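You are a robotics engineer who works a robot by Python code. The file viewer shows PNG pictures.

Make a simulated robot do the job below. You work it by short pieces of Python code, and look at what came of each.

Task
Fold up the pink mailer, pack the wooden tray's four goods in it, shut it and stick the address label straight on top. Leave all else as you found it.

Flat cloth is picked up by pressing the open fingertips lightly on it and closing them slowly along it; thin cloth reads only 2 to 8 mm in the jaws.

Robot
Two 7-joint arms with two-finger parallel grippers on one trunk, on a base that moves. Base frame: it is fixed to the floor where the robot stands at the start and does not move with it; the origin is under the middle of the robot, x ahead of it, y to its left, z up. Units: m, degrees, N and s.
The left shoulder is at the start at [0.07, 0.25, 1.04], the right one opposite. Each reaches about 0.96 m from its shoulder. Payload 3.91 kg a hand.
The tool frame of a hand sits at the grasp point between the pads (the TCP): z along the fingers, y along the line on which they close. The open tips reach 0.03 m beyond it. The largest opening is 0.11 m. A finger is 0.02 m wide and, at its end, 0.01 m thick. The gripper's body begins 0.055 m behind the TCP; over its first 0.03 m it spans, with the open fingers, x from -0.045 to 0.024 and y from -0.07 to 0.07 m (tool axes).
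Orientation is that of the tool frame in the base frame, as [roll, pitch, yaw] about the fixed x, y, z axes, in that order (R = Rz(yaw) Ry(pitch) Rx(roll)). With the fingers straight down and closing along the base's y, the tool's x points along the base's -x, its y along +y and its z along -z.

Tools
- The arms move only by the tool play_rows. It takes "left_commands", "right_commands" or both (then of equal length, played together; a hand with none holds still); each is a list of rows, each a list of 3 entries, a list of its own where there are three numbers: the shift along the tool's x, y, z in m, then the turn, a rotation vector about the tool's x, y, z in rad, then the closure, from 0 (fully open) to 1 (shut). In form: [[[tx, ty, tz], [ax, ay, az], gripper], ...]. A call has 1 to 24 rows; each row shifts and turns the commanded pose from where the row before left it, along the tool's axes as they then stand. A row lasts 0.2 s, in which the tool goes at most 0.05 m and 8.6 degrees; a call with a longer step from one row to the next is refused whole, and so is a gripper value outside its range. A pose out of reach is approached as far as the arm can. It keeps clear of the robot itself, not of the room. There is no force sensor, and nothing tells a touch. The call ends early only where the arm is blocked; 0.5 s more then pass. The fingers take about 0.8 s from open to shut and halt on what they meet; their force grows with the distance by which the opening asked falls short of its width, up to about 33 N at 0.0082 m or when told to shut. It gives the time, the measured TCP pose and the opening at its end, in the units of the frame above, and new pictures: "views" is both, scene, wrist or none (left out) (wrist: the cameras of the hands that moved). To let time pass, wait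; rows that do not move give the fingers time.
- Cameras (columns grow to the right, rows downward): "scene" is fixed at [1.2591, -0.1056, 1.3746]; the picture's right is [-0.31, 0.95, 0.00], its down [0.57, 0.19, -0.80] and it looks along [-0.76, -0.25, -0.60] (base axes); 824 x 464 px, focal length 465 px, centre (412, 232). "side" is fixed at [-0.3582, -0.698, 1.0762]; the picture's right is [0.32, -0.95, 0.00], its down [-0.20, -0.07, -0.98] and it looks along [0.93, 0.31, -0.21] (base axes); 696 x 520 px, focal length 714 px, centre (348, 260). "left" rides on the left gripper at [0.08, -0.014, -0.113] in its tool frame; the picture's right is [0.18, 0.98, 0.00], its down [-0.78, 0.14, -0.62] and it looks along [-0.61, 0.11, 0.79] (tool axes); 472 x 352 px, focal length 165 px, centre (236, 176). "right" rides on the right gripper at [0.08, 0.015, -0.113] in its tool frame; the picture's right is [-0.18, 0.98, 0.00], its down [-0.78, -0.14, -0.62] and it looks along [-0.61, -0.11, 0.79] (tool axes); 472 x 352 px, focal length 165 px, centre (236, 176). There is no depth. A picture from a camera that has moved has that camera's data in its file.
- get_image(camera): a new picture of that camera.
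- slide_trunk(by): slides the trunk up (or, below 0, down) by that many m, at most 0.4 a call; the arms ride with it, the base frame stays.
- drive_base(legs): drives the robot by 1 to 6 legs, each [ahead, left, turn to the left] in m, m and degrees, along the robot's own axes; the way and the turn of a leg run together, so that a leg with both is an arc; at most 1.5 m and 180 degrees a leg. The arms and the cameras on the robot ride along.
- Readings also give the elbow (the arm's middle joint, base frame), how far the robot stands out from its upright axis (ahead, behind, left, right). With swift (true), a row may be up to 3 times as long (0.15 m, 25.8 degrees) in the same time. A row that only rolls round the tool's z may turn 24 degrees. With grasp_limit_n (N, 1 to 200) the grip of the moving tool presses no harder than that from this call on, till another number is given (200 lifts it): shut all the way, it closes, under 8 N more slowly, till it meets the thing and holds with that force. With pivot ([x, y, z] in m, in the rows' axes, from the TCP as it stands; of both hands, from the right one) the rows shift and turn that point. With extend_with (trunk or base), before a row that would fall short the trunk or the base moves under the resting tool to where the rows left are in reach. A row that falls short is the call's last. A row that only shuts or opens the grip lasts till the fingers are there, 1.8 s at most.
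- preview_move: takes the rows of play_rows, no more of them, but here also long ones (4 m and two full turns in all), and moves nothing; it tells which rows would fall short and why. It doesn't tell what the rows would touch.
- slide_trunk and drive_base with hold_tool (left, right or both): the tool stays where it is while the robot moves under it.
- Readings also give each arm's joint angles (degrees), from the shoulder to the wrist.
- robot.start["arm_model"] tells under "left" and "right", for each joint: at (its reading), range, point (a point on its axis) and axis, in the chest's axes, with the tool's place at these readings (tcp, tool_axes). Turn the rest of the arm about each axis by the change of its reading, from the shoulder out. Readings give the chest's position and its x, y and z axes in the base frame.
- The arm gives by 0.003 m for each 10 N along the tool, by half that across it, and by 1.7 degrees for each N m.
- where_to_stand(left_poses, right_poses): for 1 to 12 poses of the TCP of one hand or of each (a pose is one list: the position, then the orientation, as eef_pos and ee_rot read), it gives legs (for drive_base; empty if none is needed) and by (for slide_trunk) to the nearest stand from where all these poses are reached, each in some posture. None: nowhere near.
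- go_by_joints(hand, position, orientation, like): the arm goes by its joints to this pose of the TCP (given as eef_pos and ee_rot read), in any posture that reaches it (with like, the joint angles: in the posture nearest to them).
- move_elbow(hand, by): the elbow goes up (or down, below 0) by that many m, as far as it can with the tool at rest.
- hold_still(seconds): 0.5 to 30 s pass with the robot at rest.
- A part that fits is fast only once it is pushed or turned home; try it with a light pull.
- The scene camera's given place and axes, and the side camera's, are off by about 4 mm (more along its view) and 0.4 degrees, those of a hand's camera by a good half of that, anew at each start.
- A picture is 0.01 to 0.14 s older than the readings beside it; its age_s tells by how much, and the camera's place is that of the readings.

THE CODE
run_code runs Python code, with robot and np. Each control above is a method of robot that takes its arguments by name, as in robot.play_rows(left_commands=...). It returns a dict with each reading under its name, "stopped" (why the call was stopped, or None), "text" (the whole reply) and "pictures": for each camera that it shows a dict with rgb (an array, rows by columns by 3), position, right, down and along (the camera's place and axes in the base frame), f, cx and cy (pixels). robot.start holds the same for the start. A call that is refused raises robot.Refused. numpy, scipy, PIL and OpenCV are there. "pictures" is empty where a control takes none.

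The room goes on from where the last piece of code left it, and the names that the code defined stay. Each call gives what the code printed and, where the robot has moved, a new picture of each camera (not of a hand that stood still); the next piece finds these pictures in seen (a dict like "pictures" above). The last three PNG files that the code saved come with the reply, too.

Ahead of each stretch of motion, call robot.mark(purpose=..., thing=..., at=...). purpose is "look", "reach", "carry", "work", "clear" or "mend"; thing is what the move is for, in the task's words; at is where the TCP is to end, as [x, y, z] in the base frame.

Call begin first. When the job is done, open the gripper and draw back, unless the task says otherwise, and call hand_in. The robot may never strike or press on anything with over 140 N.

Request:
begin()

```text
The code runs in /workdir/runs/start0.
time: 0.0
left_eef_pos: [0.4977, -0.058, 1.0449]
left_ee_rot: [179.9, -0.1, -179.9]
left_opening: 0.1099
left_joint angles: [100.6, 8.9, -72.8, 93.2, -78.0, 107.9, -92.3]
left_elbow: [0.4603, 0.2919, 1.1186]
right_eef_pos: [0.0769, -0.5683, 1.0314]
right_ee_rot: [179.9, -0.1, -180.0]
right_opening: 0.1097
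right_joint angles: [112.7, 20.4, 58.3, 129.5, 59.1, 93.2, 23.2]
right_elbow: [0.4069, -0.405, 1.1894]
trunk travel left (down, up): [-0.475, 0.465]
robot x, y, heading: [-0.0018, 0.0025, 0.3]
stands out: [0.547, 0.29, 0.36, 0.638]
chest position: [0.0027, -0.0023, 1.0399]
chest axes: [[1.0, 0.0, -0.0034], [0.0, 1.0, 0.0015], [0.0034, -0.0015, 1.0]]
at 0 s; pictures: scene, right, left, side
```

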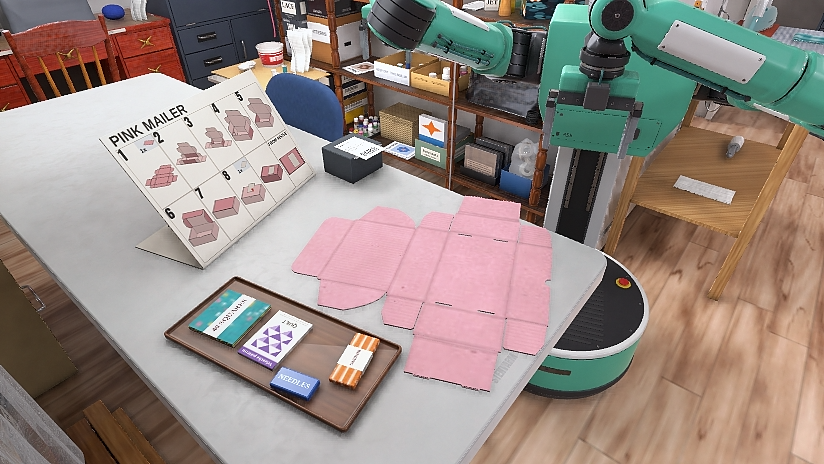

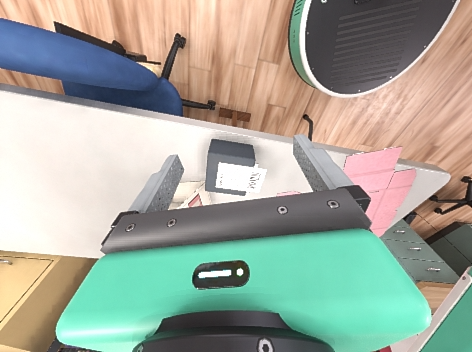

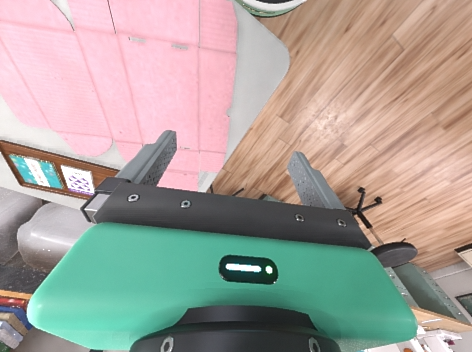

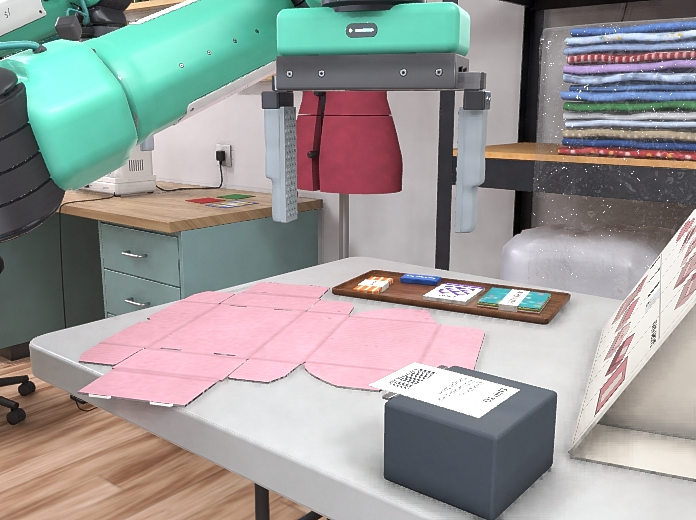

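```python
import numpy as np, cv2, os
from PIL import Image
S=robot.start
print(S.keys())
print(S['text'])
print(S['arm_model'])
for k,p in S['pictures'].items():
    print(k,{a:(b if a!='rgb' else b.shape) for a,b in p.items()})
def crop(p,box,s,name):
    im=p['rgb'] if isinstance(p,dict) else p
    x0,y0,x1,y1=box
    c=cv2.resize(im[y0:y1,x0:x1],None,fx=s,fy=s,interpolation=cv2.INTER_CUBIC)
    Image.fromarray(c).save(name)
P0=S['pictures']
crop(P0['scene'],(85,60,335,280),5,'card.png')
crop(P0['scene'],(275,180,575,410),4,'blank.png')
crop(P0['scene'],(150,260,420,445),4,'tray.png')
```

```text
dict_keys(['stopped', 'text', 'time', 'left_eef_pos', 'left_ee_rot', 'left_opening', 'left_joint angles', 'left_elbow', 'right_eef_pos', 'right_ee_rot', 'right_opening', 'right_joint angles', 'right_elbow', 'trunk travel left (down, up)', 'robot x, y, heading', 'stands out', 'chest position', 'chest axes', 'pictures', 'arm_model'])
time: 0.0
left_eef_pos: [0.4977, -0.058, 1.0449]
left_ee_rot: [179.9, -0.1, -179.9]
left_opening: 0.1099
left_joint angles: [100.6, 8.9, -72.8, 93.2, -78.0, 107.9, -92.3]
left_elbow: [0.4603, 0.2919, 1.1186]
right_eef_pos: [0.0769, -0.5683, 1.0314]
right_ee_rot: [179.9, -0.1, -180.0]
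right_opening: 0.1097
right_joint angles: [112.7, 20.4, 58.3, 129.5, 59.1, 93.2, 23.2]
right_elbow: [0.4069, -0.405, 1.1894]
trunk travel left (down, up): [-0.475, 0.465]
robot x, y, heading: [-0.0018, 0.0025, 0.3]
stands out: [0.547, 0.29, 0.36, 0.638]
chest position: [0.0027, -0.0023, 1.0399]
chest axes: [[1.0, 0.0, -0.0034], [0.0, 1.0, 0.0015], [0.0034, -0.0015, 1.0]]
{'left': {'at': [100.62, 8.91, -72.81, 93.15, -78.05, 107.86, -92.3], 'range': [[-66.0, 170.0], [-23.0, 147.0], [-147.0, 147.0], [2.0, 144.0], [-164.0, 164.0], [-115.0, 115.0], [-172.0, 172.0]], 'point': [[0.0664, 0.1759, 0.0003], [0.0664, 0.2515, 0.0002], [0.1829, 0.2701, 0.0224], [0.4564, 0.2947, 0.0807], [0.4802, 0.1842, 0.1213], [0.4893, -0.0549, 0.199], [0.4896, -0.055, 0.144]], 'axis': [[0.0, -1.0, 0.0015], [-0.1877, 0.0014, 0.9822], [-0.9704, -0.1551, -0.1852], [0.2243, -0.2934, -0.9293], [-0.0363, 0.9504, -0.3088], [0.9992, 0.04, 0.0057], [-0.0058, 0.0019, 1.0]], 'slides': [False, False, False, False, False, False, False], 'tcp': [0.4904, -0.0553, 0.009], 'tool_axes': [[-1.0, 0.0, -0.0058], [0.0, 1.0, -0.0019], [0.0058, -0.0019, -1.0]]}, 'right': {'at': [112.73, 20.44, 58.32, 129.53, 59.06, 93.23, 23.16], 'range': [[-66.0, 170.0], [-23.0, 147.0], [-147.0, 147.0], [2.0, 144.0], [-164.0, 164.0], [-115.0, 115.0], [-172.0, 172.0]], 'point': [[0.0664, -0.1729, 0.0008], [0.0664, -0.2485, 0.0009], [0.17, -0.2903, 0.0448], [0.4021, -0.4039, 0.1545], [0.3006, -0.4659, 0.171], [0.0696, -0.5647, 0.1841], [0.0699, -0.5648, 0.1291]], 'axis': [[0.0, -1.0, 0.0015], [0.3896, -0.0013, -0.921], [0.863, -0.3486, 0.3656], [0.1627, -0.4933, -0.8545], [-0.9182, -0.3927, 0.052], [0.3935, -0.9193, 0.0041], [0.0057, -0.002, -1.0]], 'slides': [False, False, False, False, False, False, False], 'tcp': [0.0707, -0.5651, -0.0059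], 'tool_axes': [[-1.0, -0.0001, -0.0057], [-0.0001, 1.0, -0.002], [0.0057, -0.002, -1.0]]}}
scene {'position': array([ 1.2591, -0.1056,  1.3746]), 'right': array([-0.3095,  0.9509,  0.    ]), 'down': array([ 0.5708,  0.1858, -0.7998]), 'along': array([-0.7605, -0.2475, -0.6003]), 'f': 464.8, 'cx': 412.0, 'cy': 232.0, 'age_s': 0.04, 'rgb': (464, 824, 3)}
right {'position': array([-0.0033, -0.5522,  1.1452]), 'right': array([1.778e-01, 9.841e-01, 4.000e-04]), 'down': array([ 0.7772, -0.1407,  0.6133]), 'along': array([ 0.6036, -0.1088, -0.7898]), 'f': 164.8, 'cx': 236.0, 'cy': 176.0, 'age_s': 0.046, 'rgb': (352, 472, 3)}
left {'position': array([ 0.4161, -0.0736,  1.1578]), 'right': array([-0.179 ,  0.9838,  0.0011]), 'down': array([0.7761, 0.1405, 0.6147]), 'along': array([ 0.6047,  0.1108, -0.7888]), 'f': 164.8, 'cx': 236.0, 'cy': 176.0, 'age_s': 0.047, 'rgb': (352, 472, 3)}
side {'position': array([-0.3582, -0.698 ,  1.0762]), 'right': array([ 0.3155, -0.9489,  0.    ]), 'down': array([-0.2034, -0.0676, -0.9768]), 'along': array([ 0.9269,  0.3082, -0.2144]), 'f': 714.3, 'cx': 348.0, 'cy': 260.0, 'age_s': 0.035, 'rgb': (520, 696, 3)}
at 0 s; pictures: card.png, blank.png, tray.png
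```

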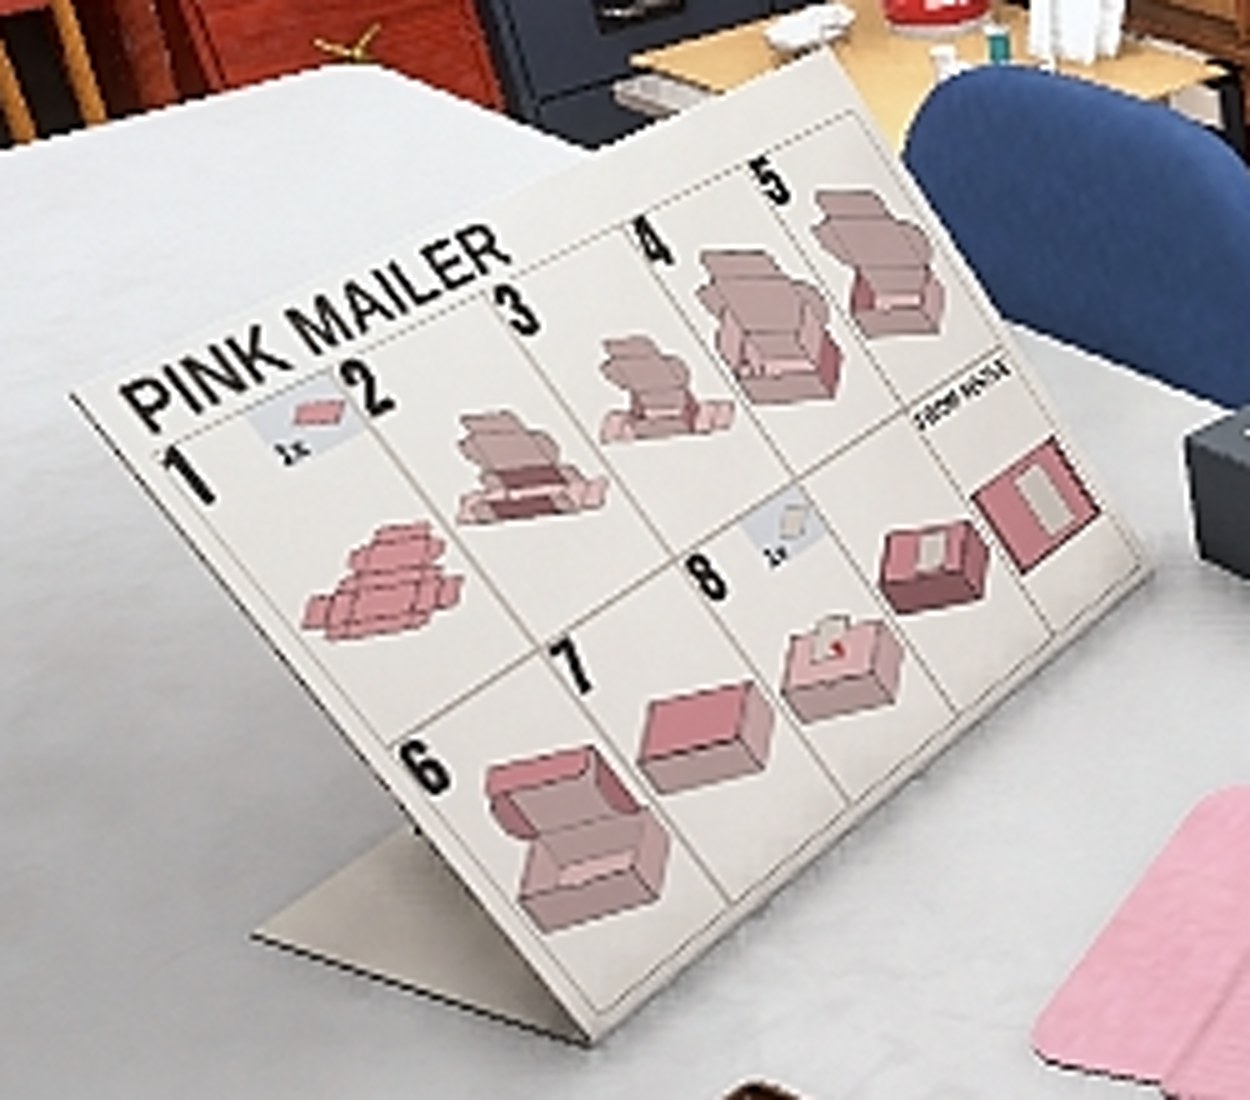

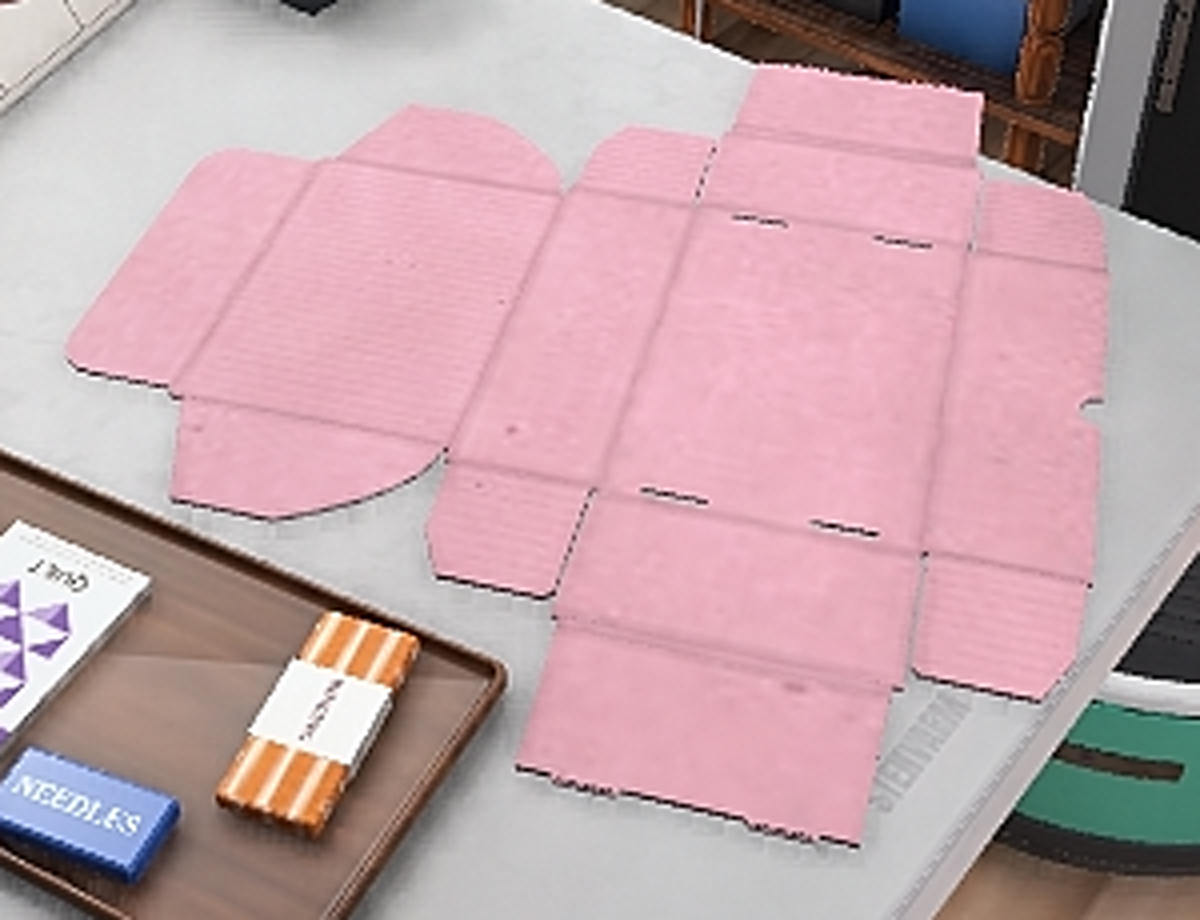

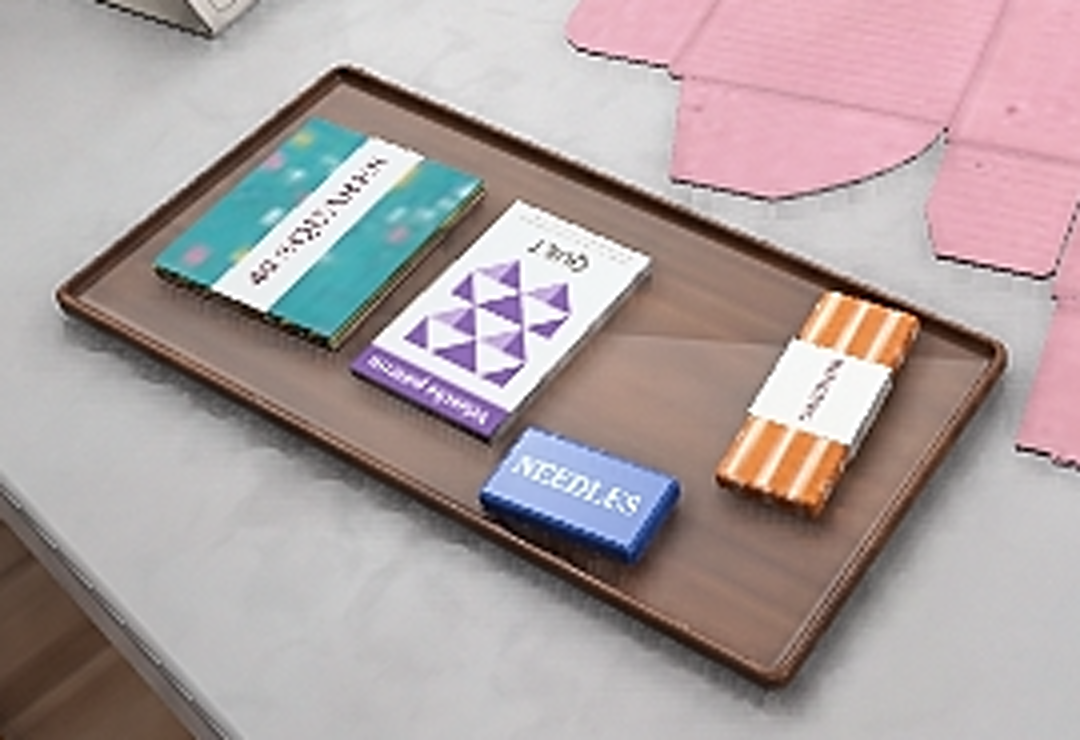

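```python
def grab(cam,n=1):
    ims=[]
    for i in range(n):
        r=robot.get_image(camera=cam)
        p=r['pictures'][cam]
        ims.append(p['rgb'].astype(np.float32))
    p=dict(p); p['rgb']=np.clip(np.mean(ims,0)+.5,0,255).astype(np.uint8)
    return p
A0={c:grab(c,6) for c in ['scene','side','left','right']}
print(robot.get_image(camera='scene')['text'])
crop(A0['side'],(60,260,580,440),3,'side.png')
crop(A0['left'],(0,0,300,220),5,'left.png')
crop(A0['right'],(150,110,450,250),5,'right.png')
```

```text
taken
at 0 s; pictures: side.png, left.png, right.png
```

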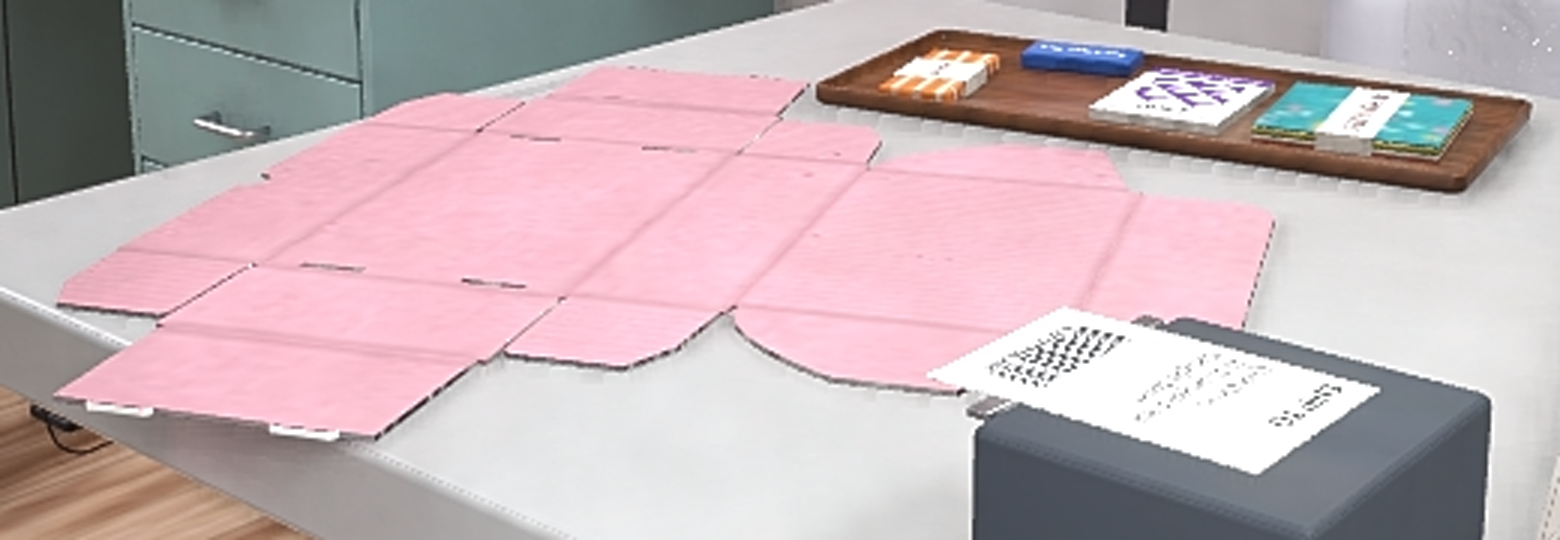

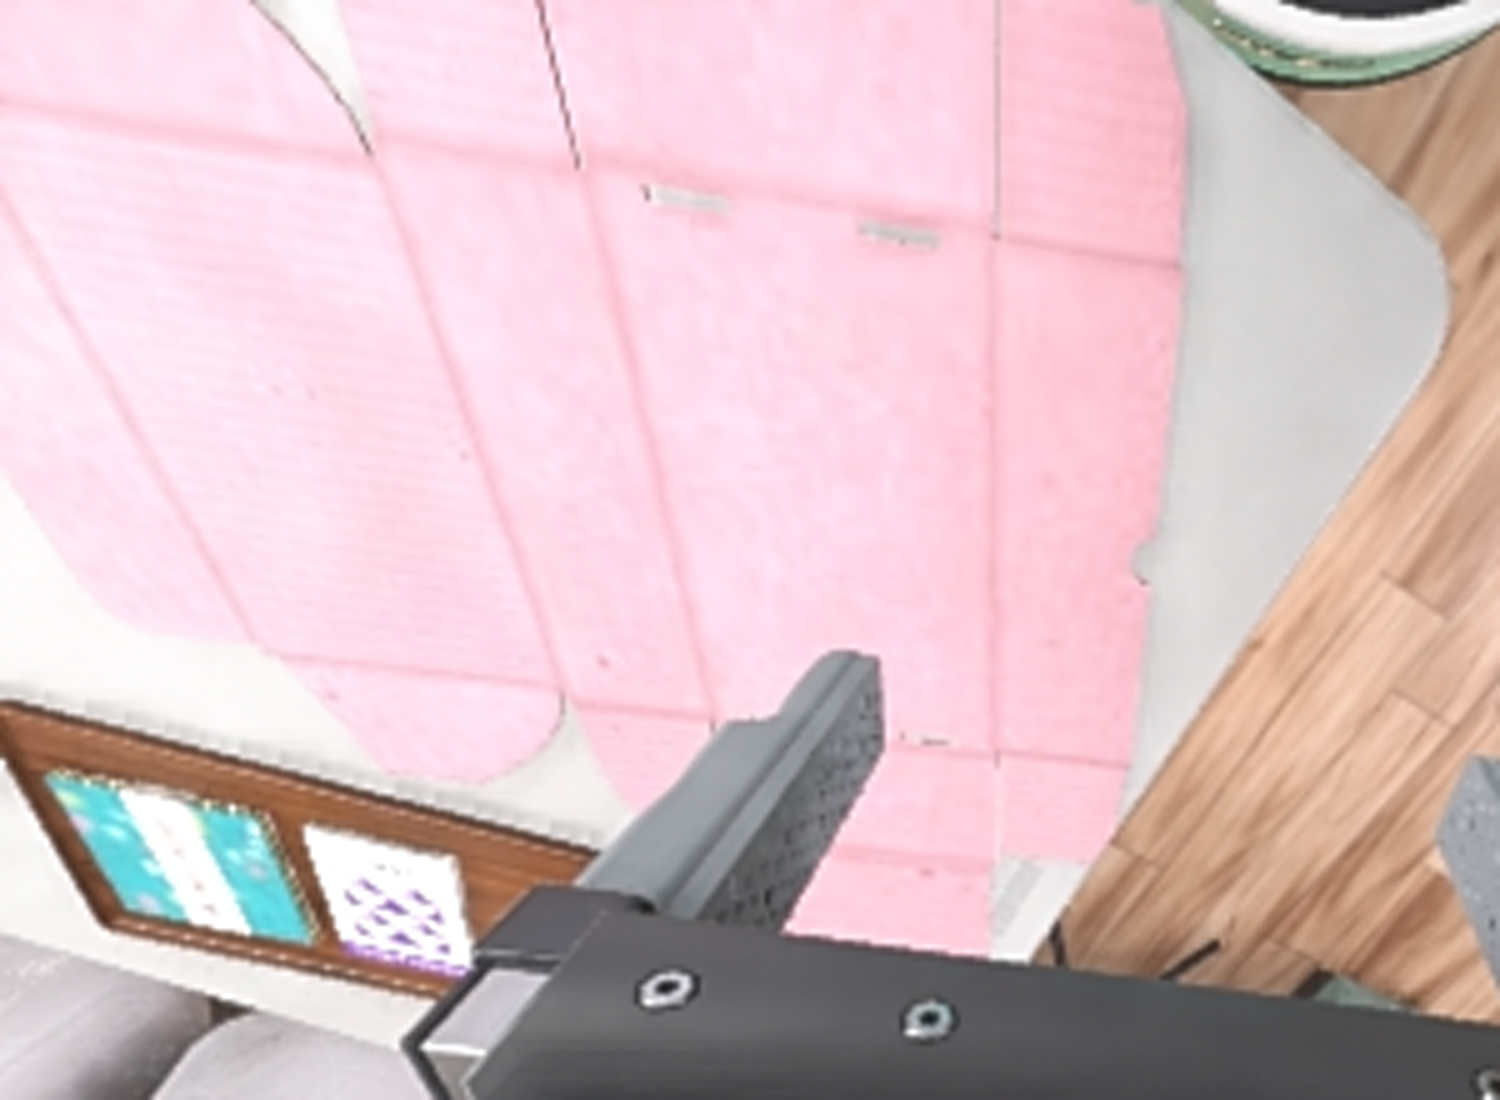

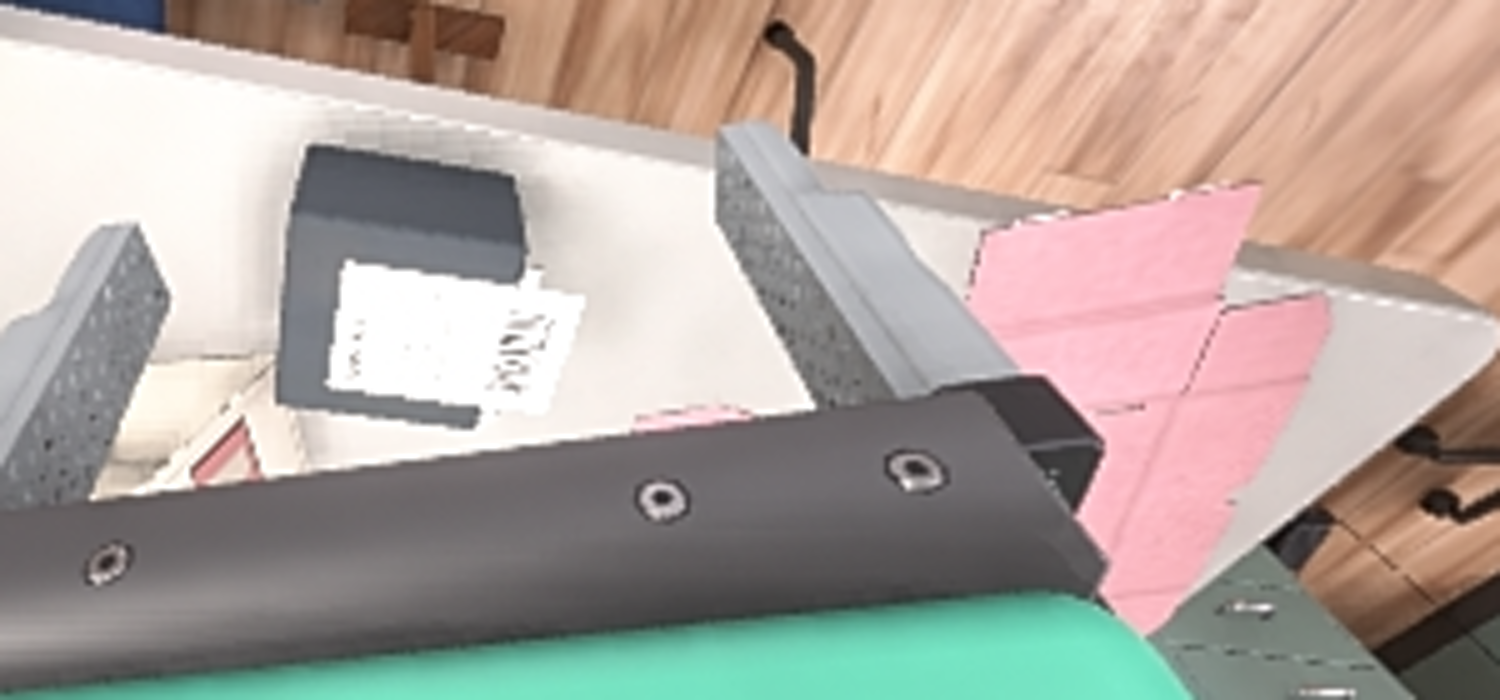

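```python
def ray(p,uv):
    d=np.array(p['along'])+np.array(p['right'])*(uv[0]-p['cx'])/p['f']+np.array(p['down'])*(uv[1]-p['cy'])/p['f']
    return np.array(p['position']),d/np.linalg.norm(d)
def proj(p,X):
    X=np.asarray(X,float); d=X-np.array(p['position'])
    z=d@np.array(p['along'])
    return np.stack([p['cx']+p['f']*(d@np.array(p['right']))/z,p['cy']+p['f']*(d@np.array(p['down']))/z],-1)
def tri(*obs):
    A=np.zeros((3,3));b=np.zeros(3)
    for p,uv in obs:
        o,d=ray(p,uv);M=np.eye(3)-np.outer(d,d);A+=M;b+=M@o
    X=np.linalg.solve(A,b)
    return X,[np.round(proj(p,X)-np.array(uv),1) for p,uv in obs]
def onz(p,uv,z):
    o,d=ray(p,uv);return o+d*(z-o[2])/d[2]
def uc(X,Y,o,s): return (o[0]+(X+.5)/s,o[1]+(Y+.5)/s)   # continuous coords (pixel centre at .5)
np.set_printoptions(precision=4,suppress=True,linewidth=150)
sc=lambda X,Y:(A0['scene'],uc(X,Y,(275,180),4))
sd=lambda X,Y:(A0['side'],uc(X,Y,(60,260),3))
lf=lambda X,Y:(A0['left'],uc(X,Y,(0,0),5))
rt=lambda X,Y:(A0['right'],uc(X,Y,(150,110),5))
F={'slot nb':[sc(761,220),sd(494,284),lf(688,201)],
'slot nf':[sc(903,242),sd(333,267),lf(900,235)],
'slot fb':[sc(675,495),sd(669,150)],
'slot ff':[sc(845,528),sd(535,138),lf(925,741)],
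'cut nb':[sc(697,203),sd(566,297),lf(580,168)],
'cut nf':[sc(970,250),sd(255,264),lf(996,238)],
'cut fb':[sc(594,489),sd(738,153),lf(712,720)],
'cut ff':[sc(925,552),sd(478,132),lf(997,752)],
'lid n':[sc(564,192),sd(735,308),lf(373,155)],
'lid f':[sc(446,449),sd(868,168),lf(562,690)],
'notch':[sc(1092,412),sd(255,181),lf(1142,562)],
'near inner f':[sc(984,93),sd(55,396),rt(1262,184)],
'near inner b':[sc(757,66),sd(378,436),rt(985,233)],
'far inner f':[sc(860,845),sd(595,68)],
'far inner b':[sc(517,768),sd(810,81)],
'lid tuck far':[sc(172,394),sd(1140,194),lf(262,652)],
'front top far':[sc(1091,583),sd(362,119),lf(1130,766)],
'front top near':[sc(1109,270),sd(120,248),lf(1183,268)],
}
for k,o in F.items():
    X,e=tri(*o);print(k,X,e)
```

```text
slot nb [ 0.4408 -0.2552  0.7503] [array([-3.5, -1.1]), array([-3.6,  0.2]), array([2.7, 1.9])]
slot nf [ 0.4372 -0.1763  0.7505] [array([-3.4, -0.9]), array([-3.3,  0.2]), array([2.1, 2. ])]
slot fb [ 0.6628 -0.2426  0.7495] [array([-2.6,  0.4]), array([-3.1, -0.4])]
slot ff [ 0.6579 -0.1671  0.7506] [array([-4.3, -0.8]), array([-1.9, -0.3]), array([2. , 0.4])]
cut nb [ 0.4371 -0.2927  0.7505] [array([-3.4, -1. ]), array([-3.3, -0.3]), array([3. , 1.4])]
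cut nf [ 0.4315 -0.1399  0.7495] [array([-3.1, -0.9]), array([-2.8,  0.4]), array([1.9, 2. ])]
cut fb [ 0.6667 -0.2826  0.7492] [array([-3.6, -1.4]), array([-2.2,  0.4]), array([1.7, 0.4])]
cut ff [ 0.6602 -0.1295  0.7491] [array([-4.1, -0.6]), array([-2.5,  0.2]), array([1.3, 0.8])]
lid n [ 0.4473 -0.3675  0.7497] [array([-3.2, -1.5]), array([-3.4,  0.4]), array([3.5, 1.7])]
lid f [ 0.6621 -0.3578  0.7492] [array([-3.3, -1.7]), array([-2.1,  0.5]), array([2. , 0.3])]
notch [ 0.5432 -0.0653  0.7489] [array([-3.4, -0.4]), array([-2.2,  0.2]), array([1.3, 1.1])]
near inner f [ 0.2813 -0.1501  0.7498] [array([-2. ,  1.2]), array([-3.7, -1.8]), array([ 0.5, -0.1])]
near inner b [ 0.2886 -0.2885  0.7481] [array([-1.7,  0.6]), array([-3.7, -0.8]), array([0.1, 0.1])]
far inner f [ 0.8194 -0.126   0.7483] [array([-2.3,  0.5]), array([-1.9, -0.4])]
far inner b [ 0.8268 -0.2644  0.7486] [array([-3.1,  0.1]), array([-2.8,  0.1])]
lid tuck far [ 0.6658 -0.5017  0.7488] [array([-3.1, -2.3]), array([-1.7,  0.2]), array([ 3.2, -0. ])]
front top far [ 0.6572 -0.0564  0.7501] [array([-3.9, -0.4]), array([-3.3,  0.7]), array([0.5, 1.2])]
front top near [ 0.4286 -0.0671  0.7504] [array([-3.5, -0.5]), array([-4.1,  0.3]), array([1.1, 2.4])]
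at 0 s; pictures: none, as the robot has not moved
```

```python
src=np.float32([uc(75,392,(85,60),5),uc(825,48,(85,60),5),uc(1157,570,(85,60),5),uc(597,1042,(85,60),5)])-.5
dst=np.float32([[0,0],[1600,0],[1600,1050],[0,1050]])
H=cv2.getPerspectiveTransform(src,dst)
Image.fromarray(cv2.warpPerspective(A0['scene']['rgb'],H,(1600,1050),flags=cv2.INTER_LANCZOS4)).save('cardr.png')
def topview(p,z,xr,yr,ppm,name=None,grid=0.05):
    # picture: up=+x, left=+y
    xs=np.arange(xr[1],xr[0],-1/ppm);ys=np.arange(yr[1],yr[0],-1/ppm)
    Y,X=np.meshgrid(ys,xs);W=np.stack([X,Y,np.full_like(X,z)],-1)
    uv=(proj(p,W)-.5).astype(np.float32)
    im=cv2.remap(p['rgb'],uv[...,0],uv[...,1],cv2.INTER_CUBIC)
    if grid:
        for gx in np.arange(np.ceil(xr[0]/grid)*grid,xr[1],grid):
            r=int(round((xr[1]-gx)*ppm));cv2.line(im,(0,r),(12,r),(255,0,0),1);cv2.putText(im,'%.2f'%gx,(14,r+4),0,.4,(255,0,0),1)
            for gy in np.arange(np.ceil(yr[0]/grid)*grid,yr[1],grid):
                c=int(round((yr[1]-gy)*ppm));cv2.drawMarker(im,(c,r),(0,0,255),cv2.MARKER_CROSS,5,1)
        for gy in np.arange(np.ceil(yr[0]/grid)*grid,yr[1],grid):
            c=int(round((yr[1]-gy)*ppm));cv2.putText(im,'%.2f'%gy,(c-18,12),0,.4,(255,0,0),1)
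    if name: Image.fromarray(im).save(name)
    return im
topview(A0['scene'],0.75,(0.1,1.05),(-1.0,0.1),1200,'top.png');
crop(A0['side'],(540,180,696,500),4,'cardside.png')
```

```text
at 0 s; pictures: cardr.png, top.png, cardside.png
```

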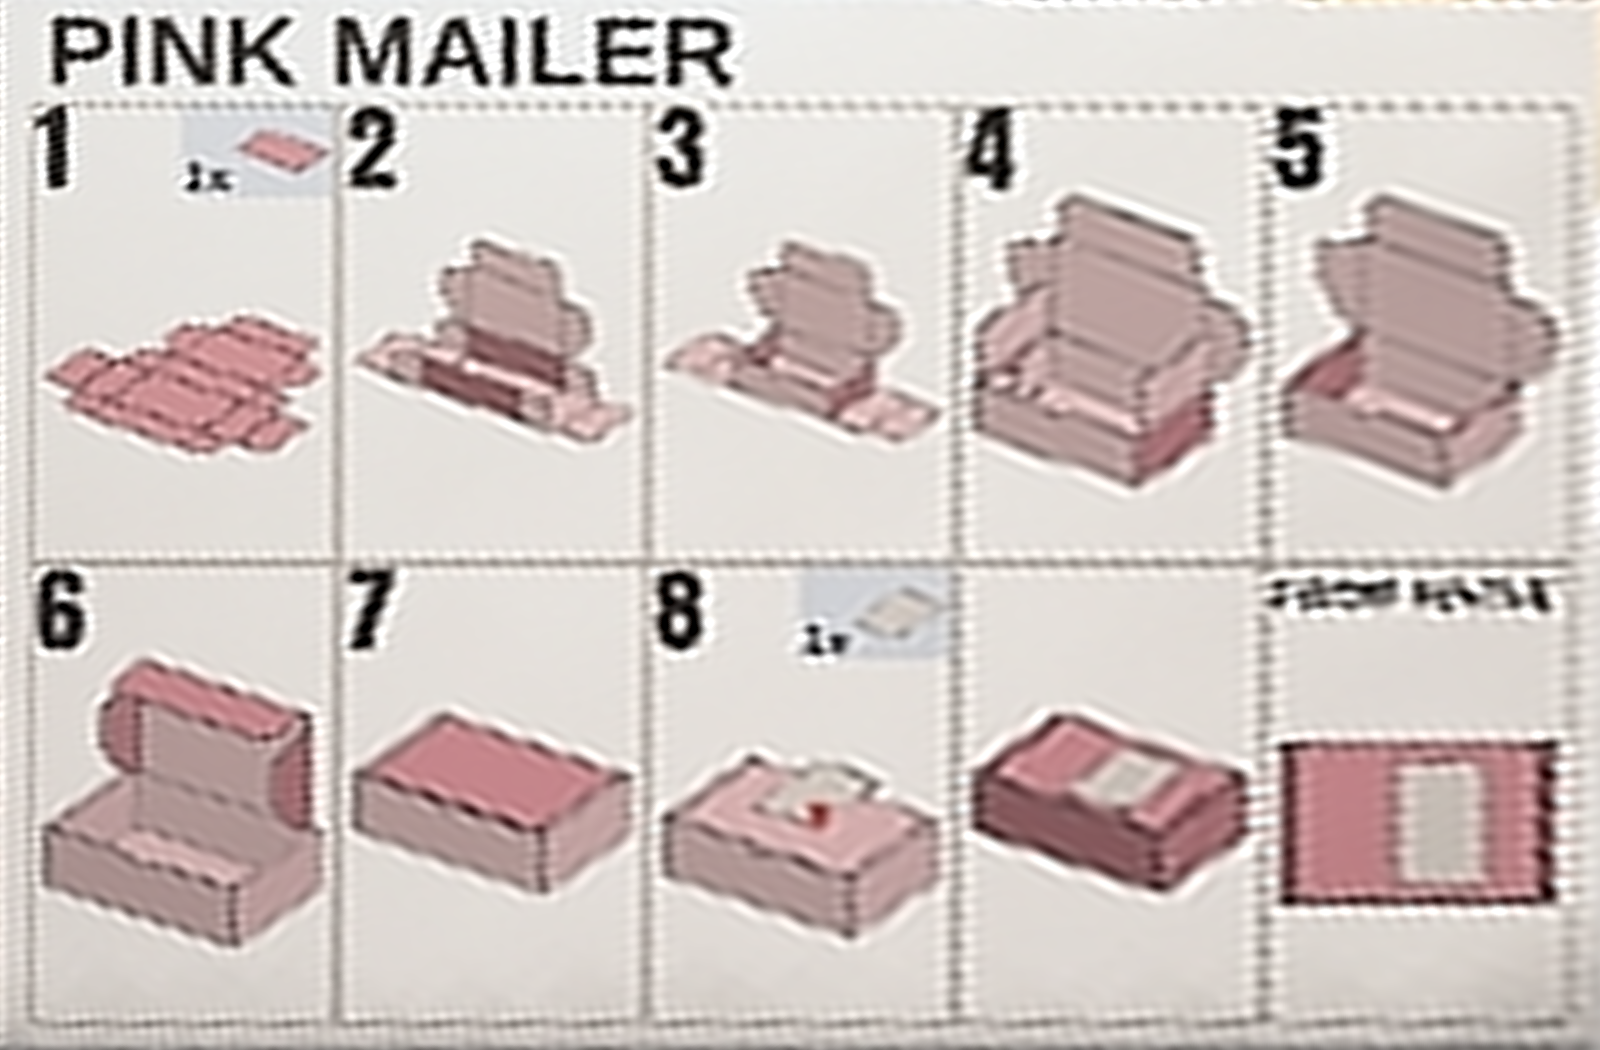

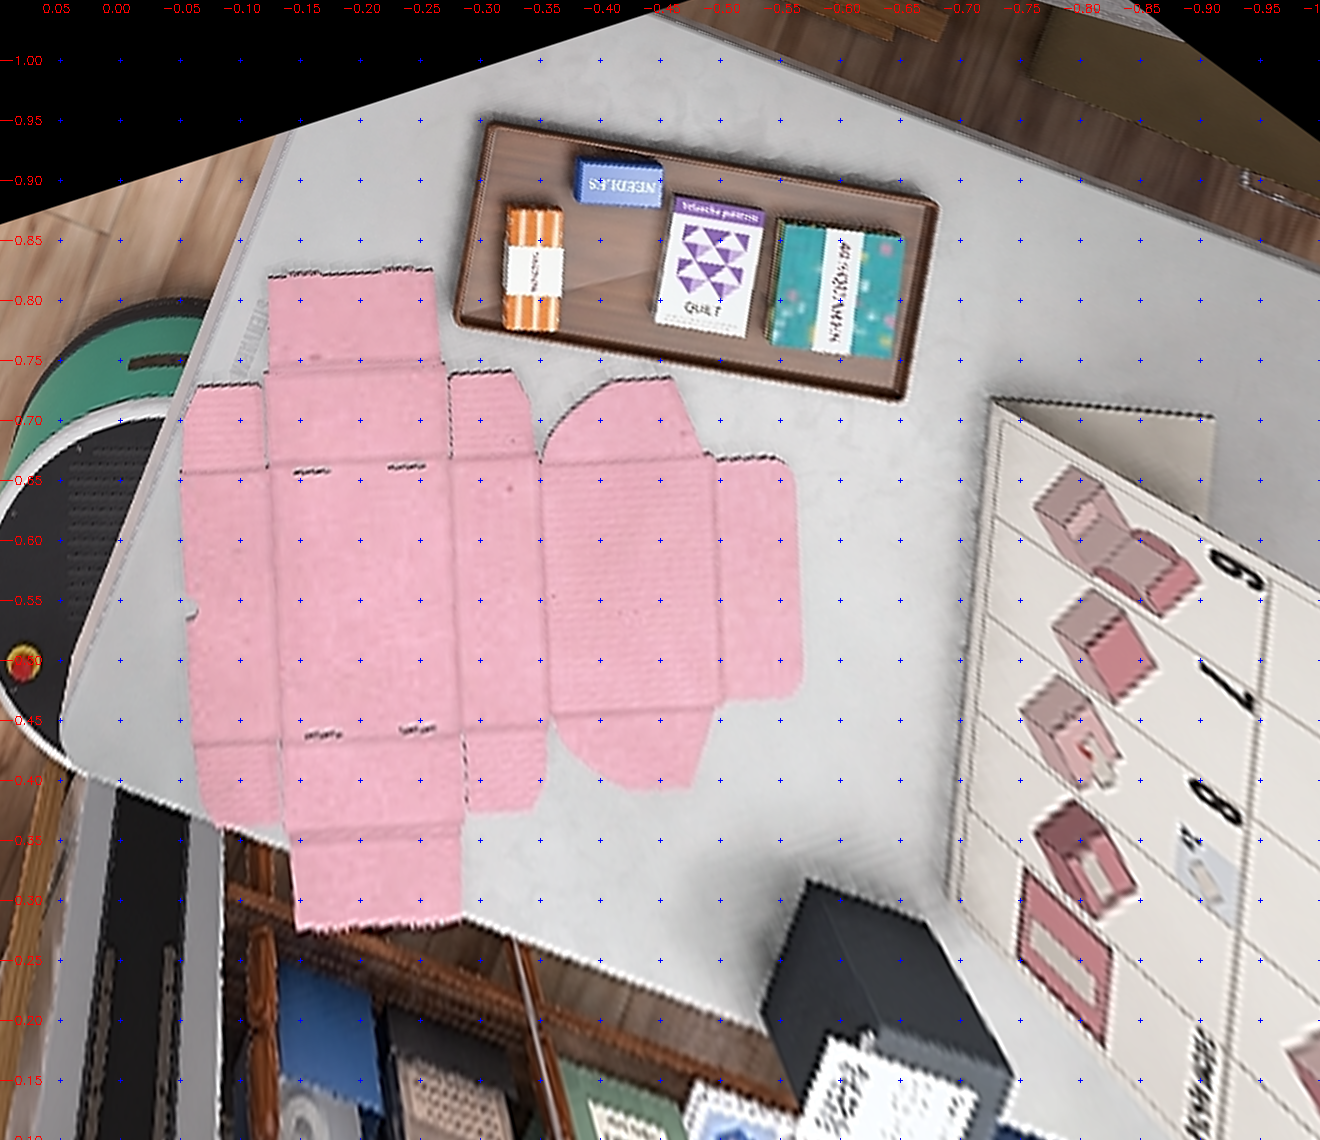

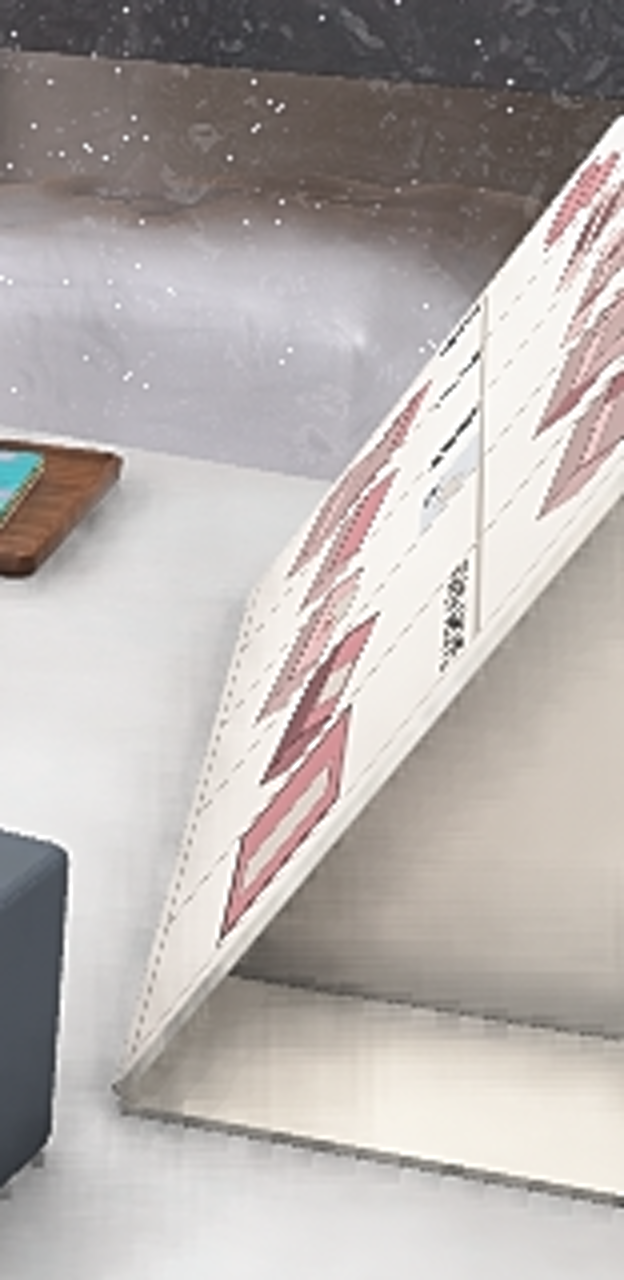

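```python
crop(A0['side'],(240,0,520,250),5,'f1.png')
crop(A0['scene'],(520,0,700,190),6,'f2.png')
crop(A0['side'],(350,340,580,520),6,'f3.png')
```

```text
at 0 s; pictures: f1.png, f2.png, f3.png
```

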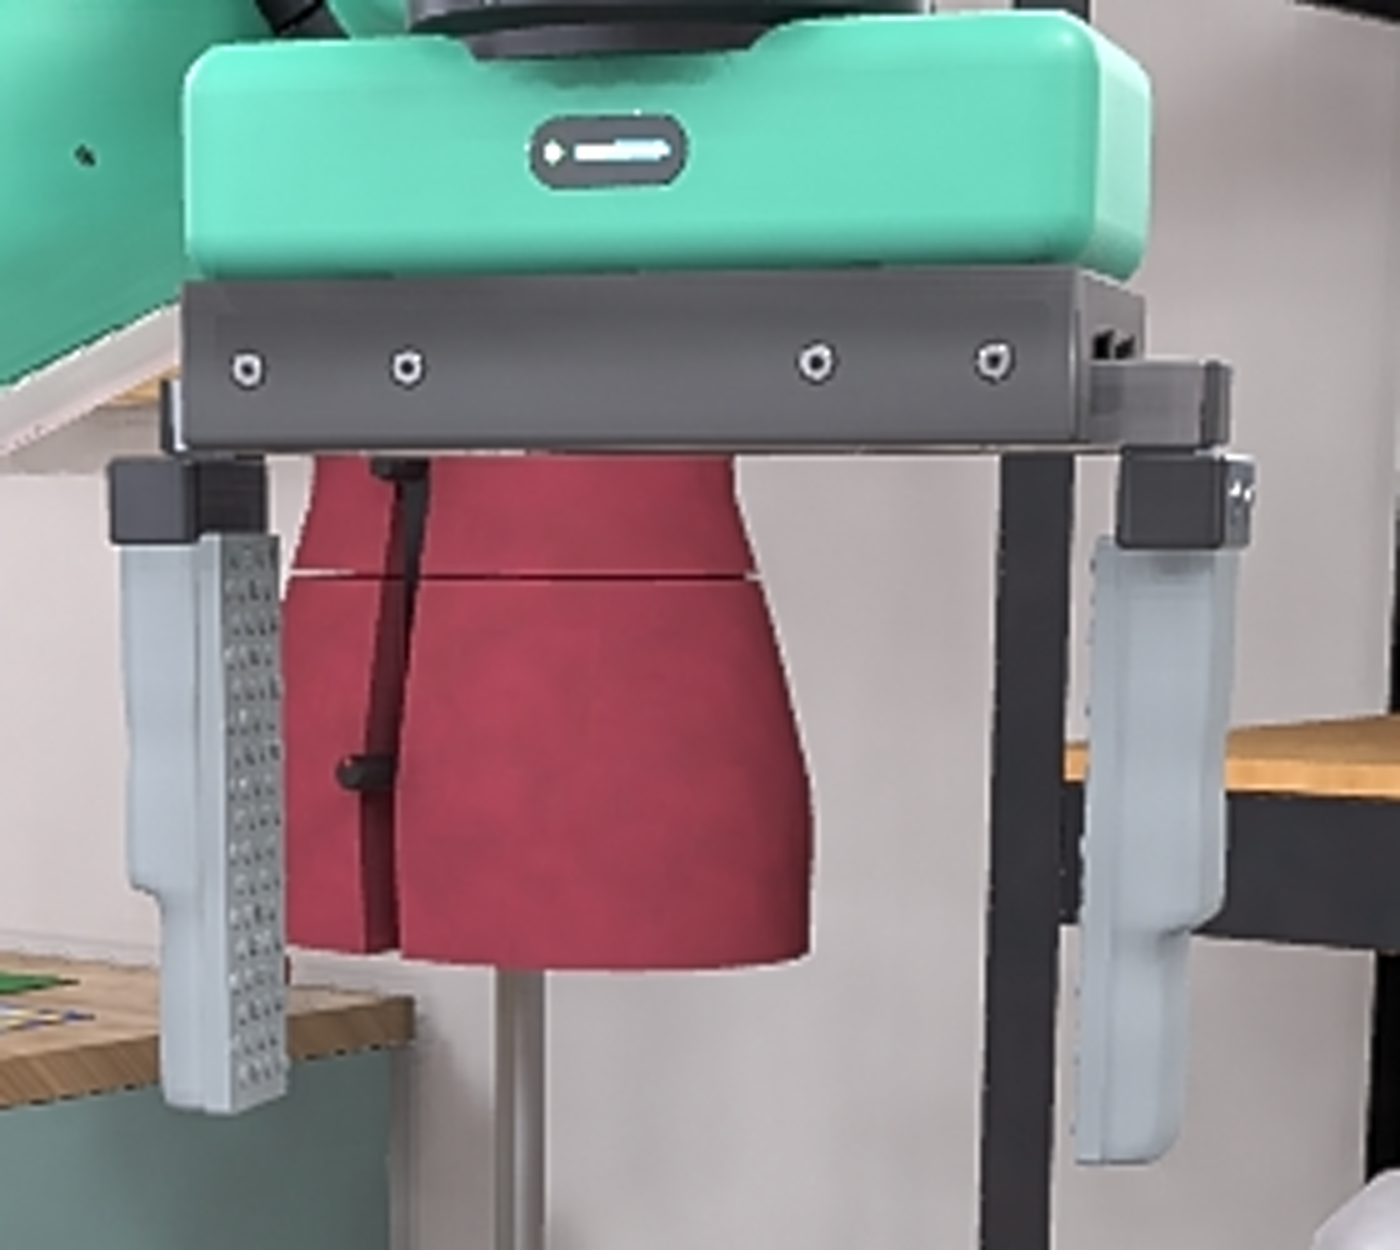

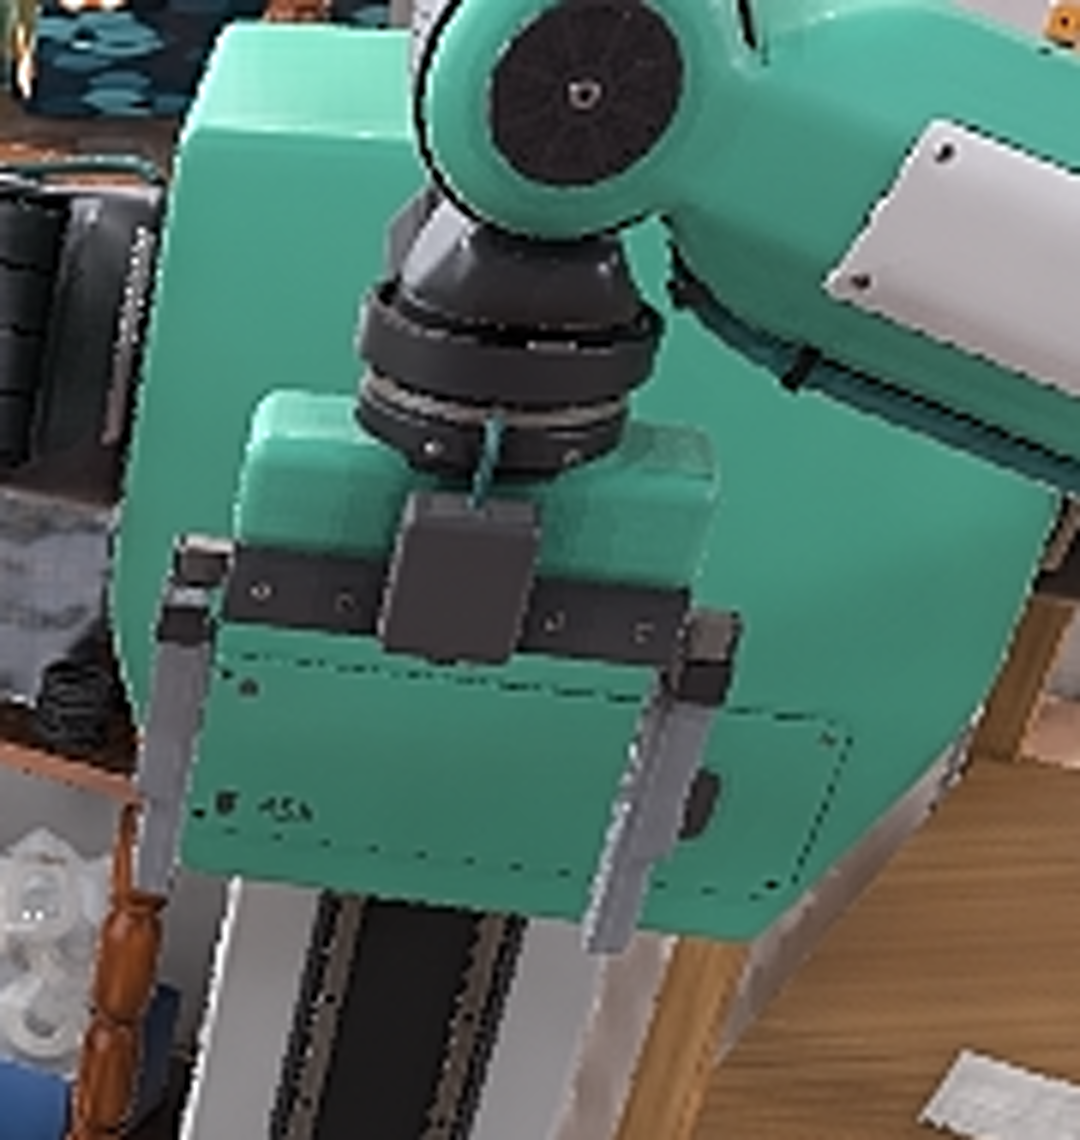

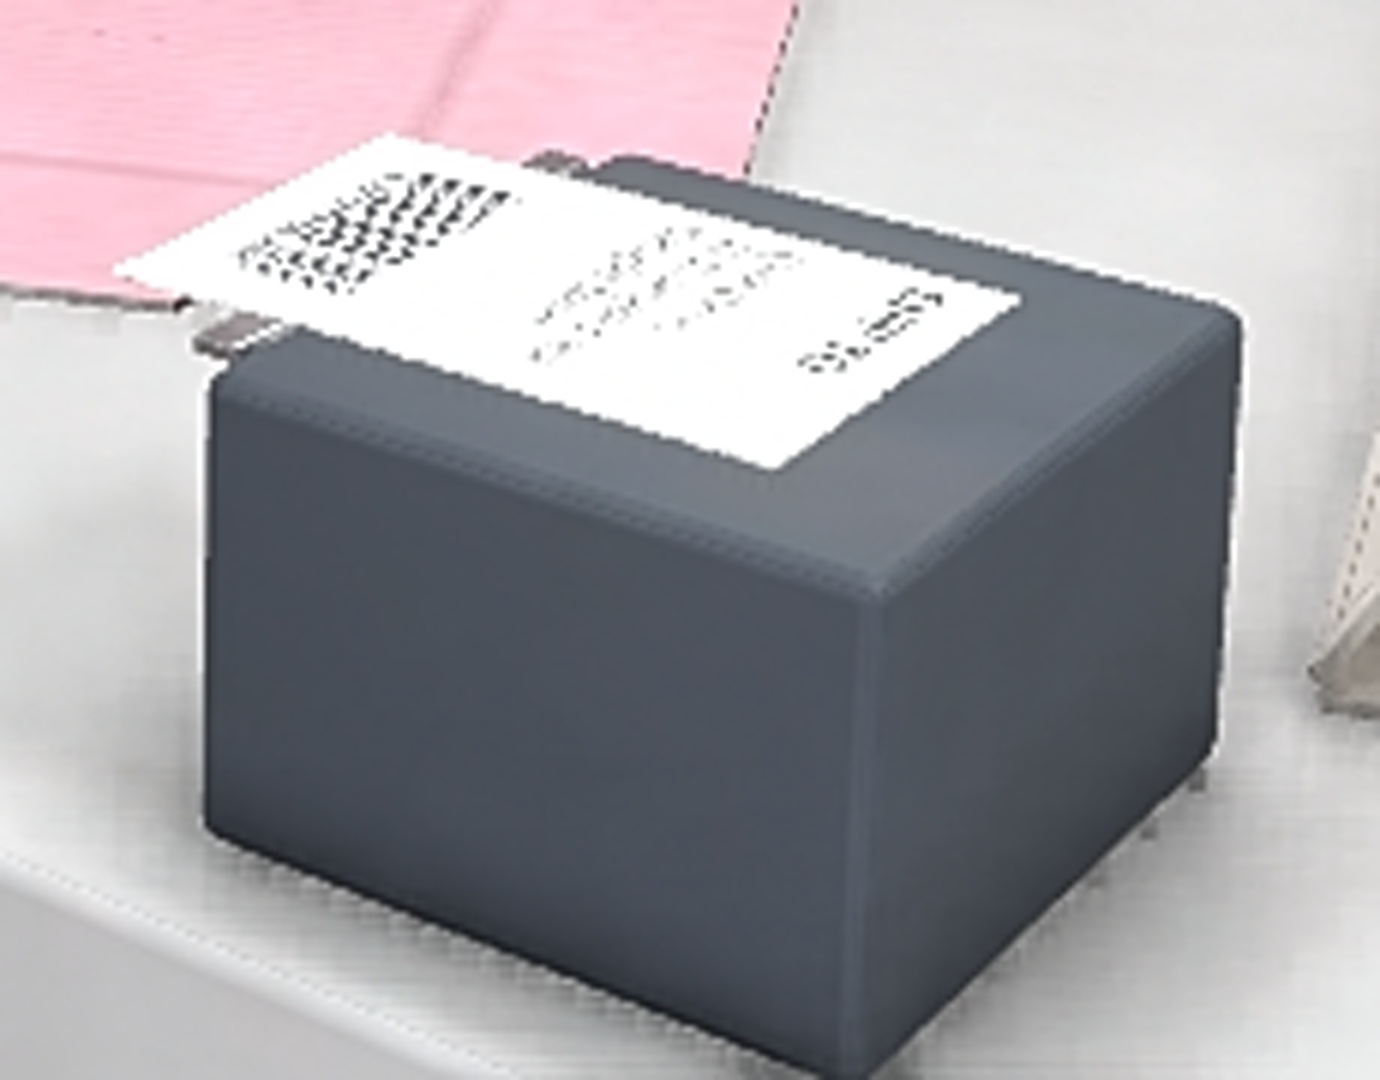

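```python
from scipy.spatial.transform import Rotation as Rot
from scipy.optimize import least_squares
def Rm(e): return Rot.from_euler('xyz',e,degrees=True).as_matrix()
def pose(r,h): return np.array(r[h+'_eef_pos']),Rm(r[h+'_ee_rot'])
def corr(p,c):
    # c: rotation (cam axes) + shift (cam axes)
    M=np.stack([p['right'],p['down'],p['along']],1)
    U,_,Vt=np.linalg.svd(M);M=U@Vt
    M2=M@Rot.from_rotvec(c[:3]).as_matrix()
    q=dict(p);q['position']=np.array(p['position'])+M@c[3:6];q['right'],q['down'],q['along']=M2.T
    return q
for c in A0: A0[c]['name']=c
pL,RL=pose(S,'left');pR,RR=pose(S,'right')
f1=lambda X,Y:(A0['side'],uc(X,Y,(240,0),5))
f2=lambda X,Y:(A0['scene'],uc(X,Y,(520,0),6))
f3=lambda X,Y:(A0['side'],uc(X,Y,(350,340),6))
cd=lambda X,Y:(A0['scene'],uc(X,Y,(85,60),5))
KN=[(pR+RR@[.01,.055,.03],f1(233,1113),.7),(pR+RR@[-.01,.055,.03],f1(288,1089),.7),(pR+RR@[.01,-.055,.03],f1(1080,1162),.7),
(pL+RL@[-.01,-.06,.03],f2(152,895),.7),(pL+RL@[-.01,.06,.03],f2(605,950),.7),
(pL+RL@[.01,-.055,.03],lf(880,657),.7),(pL+RL@[-.01,-.055,.03],lf(885,745),.7),
(pR+RR@[.01,-.055,.03],rt(135,224),.7),(pR+RR@[-.01,-.055,.03],rt(172,297),.7),(pR+RR@[.01,.055,.03],rt(719,128),.7),(pR+RR@[-.01,.055,.03],rt(716,215),.7)]
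for X,(p,uv),s in KN: print(p['name'],proj(p,X)-uv)
crop(A0['scene'],(305,120,395,195),12,'d1.png')
crop(A0['left'],(140,110,360,220),7,'d2.png')
```

```text
side [-1.7404 -2.4593]
side [-1.0481 -2.0757]
side [-3.9082 -2.7938]
scene [-3.5722 -1.5568]
scene [-4.2557 -0.5646]
left [3.7417 3.4286]
left [3.3313 4.4613]
right [ 1.0126 -2.7842]
right [ 0.9299 -1.1895]
right [-2.7288 -2.1915]
right [-2.6268 -0.8223]
at 0 s; pictures: d1.png, d2.png
```

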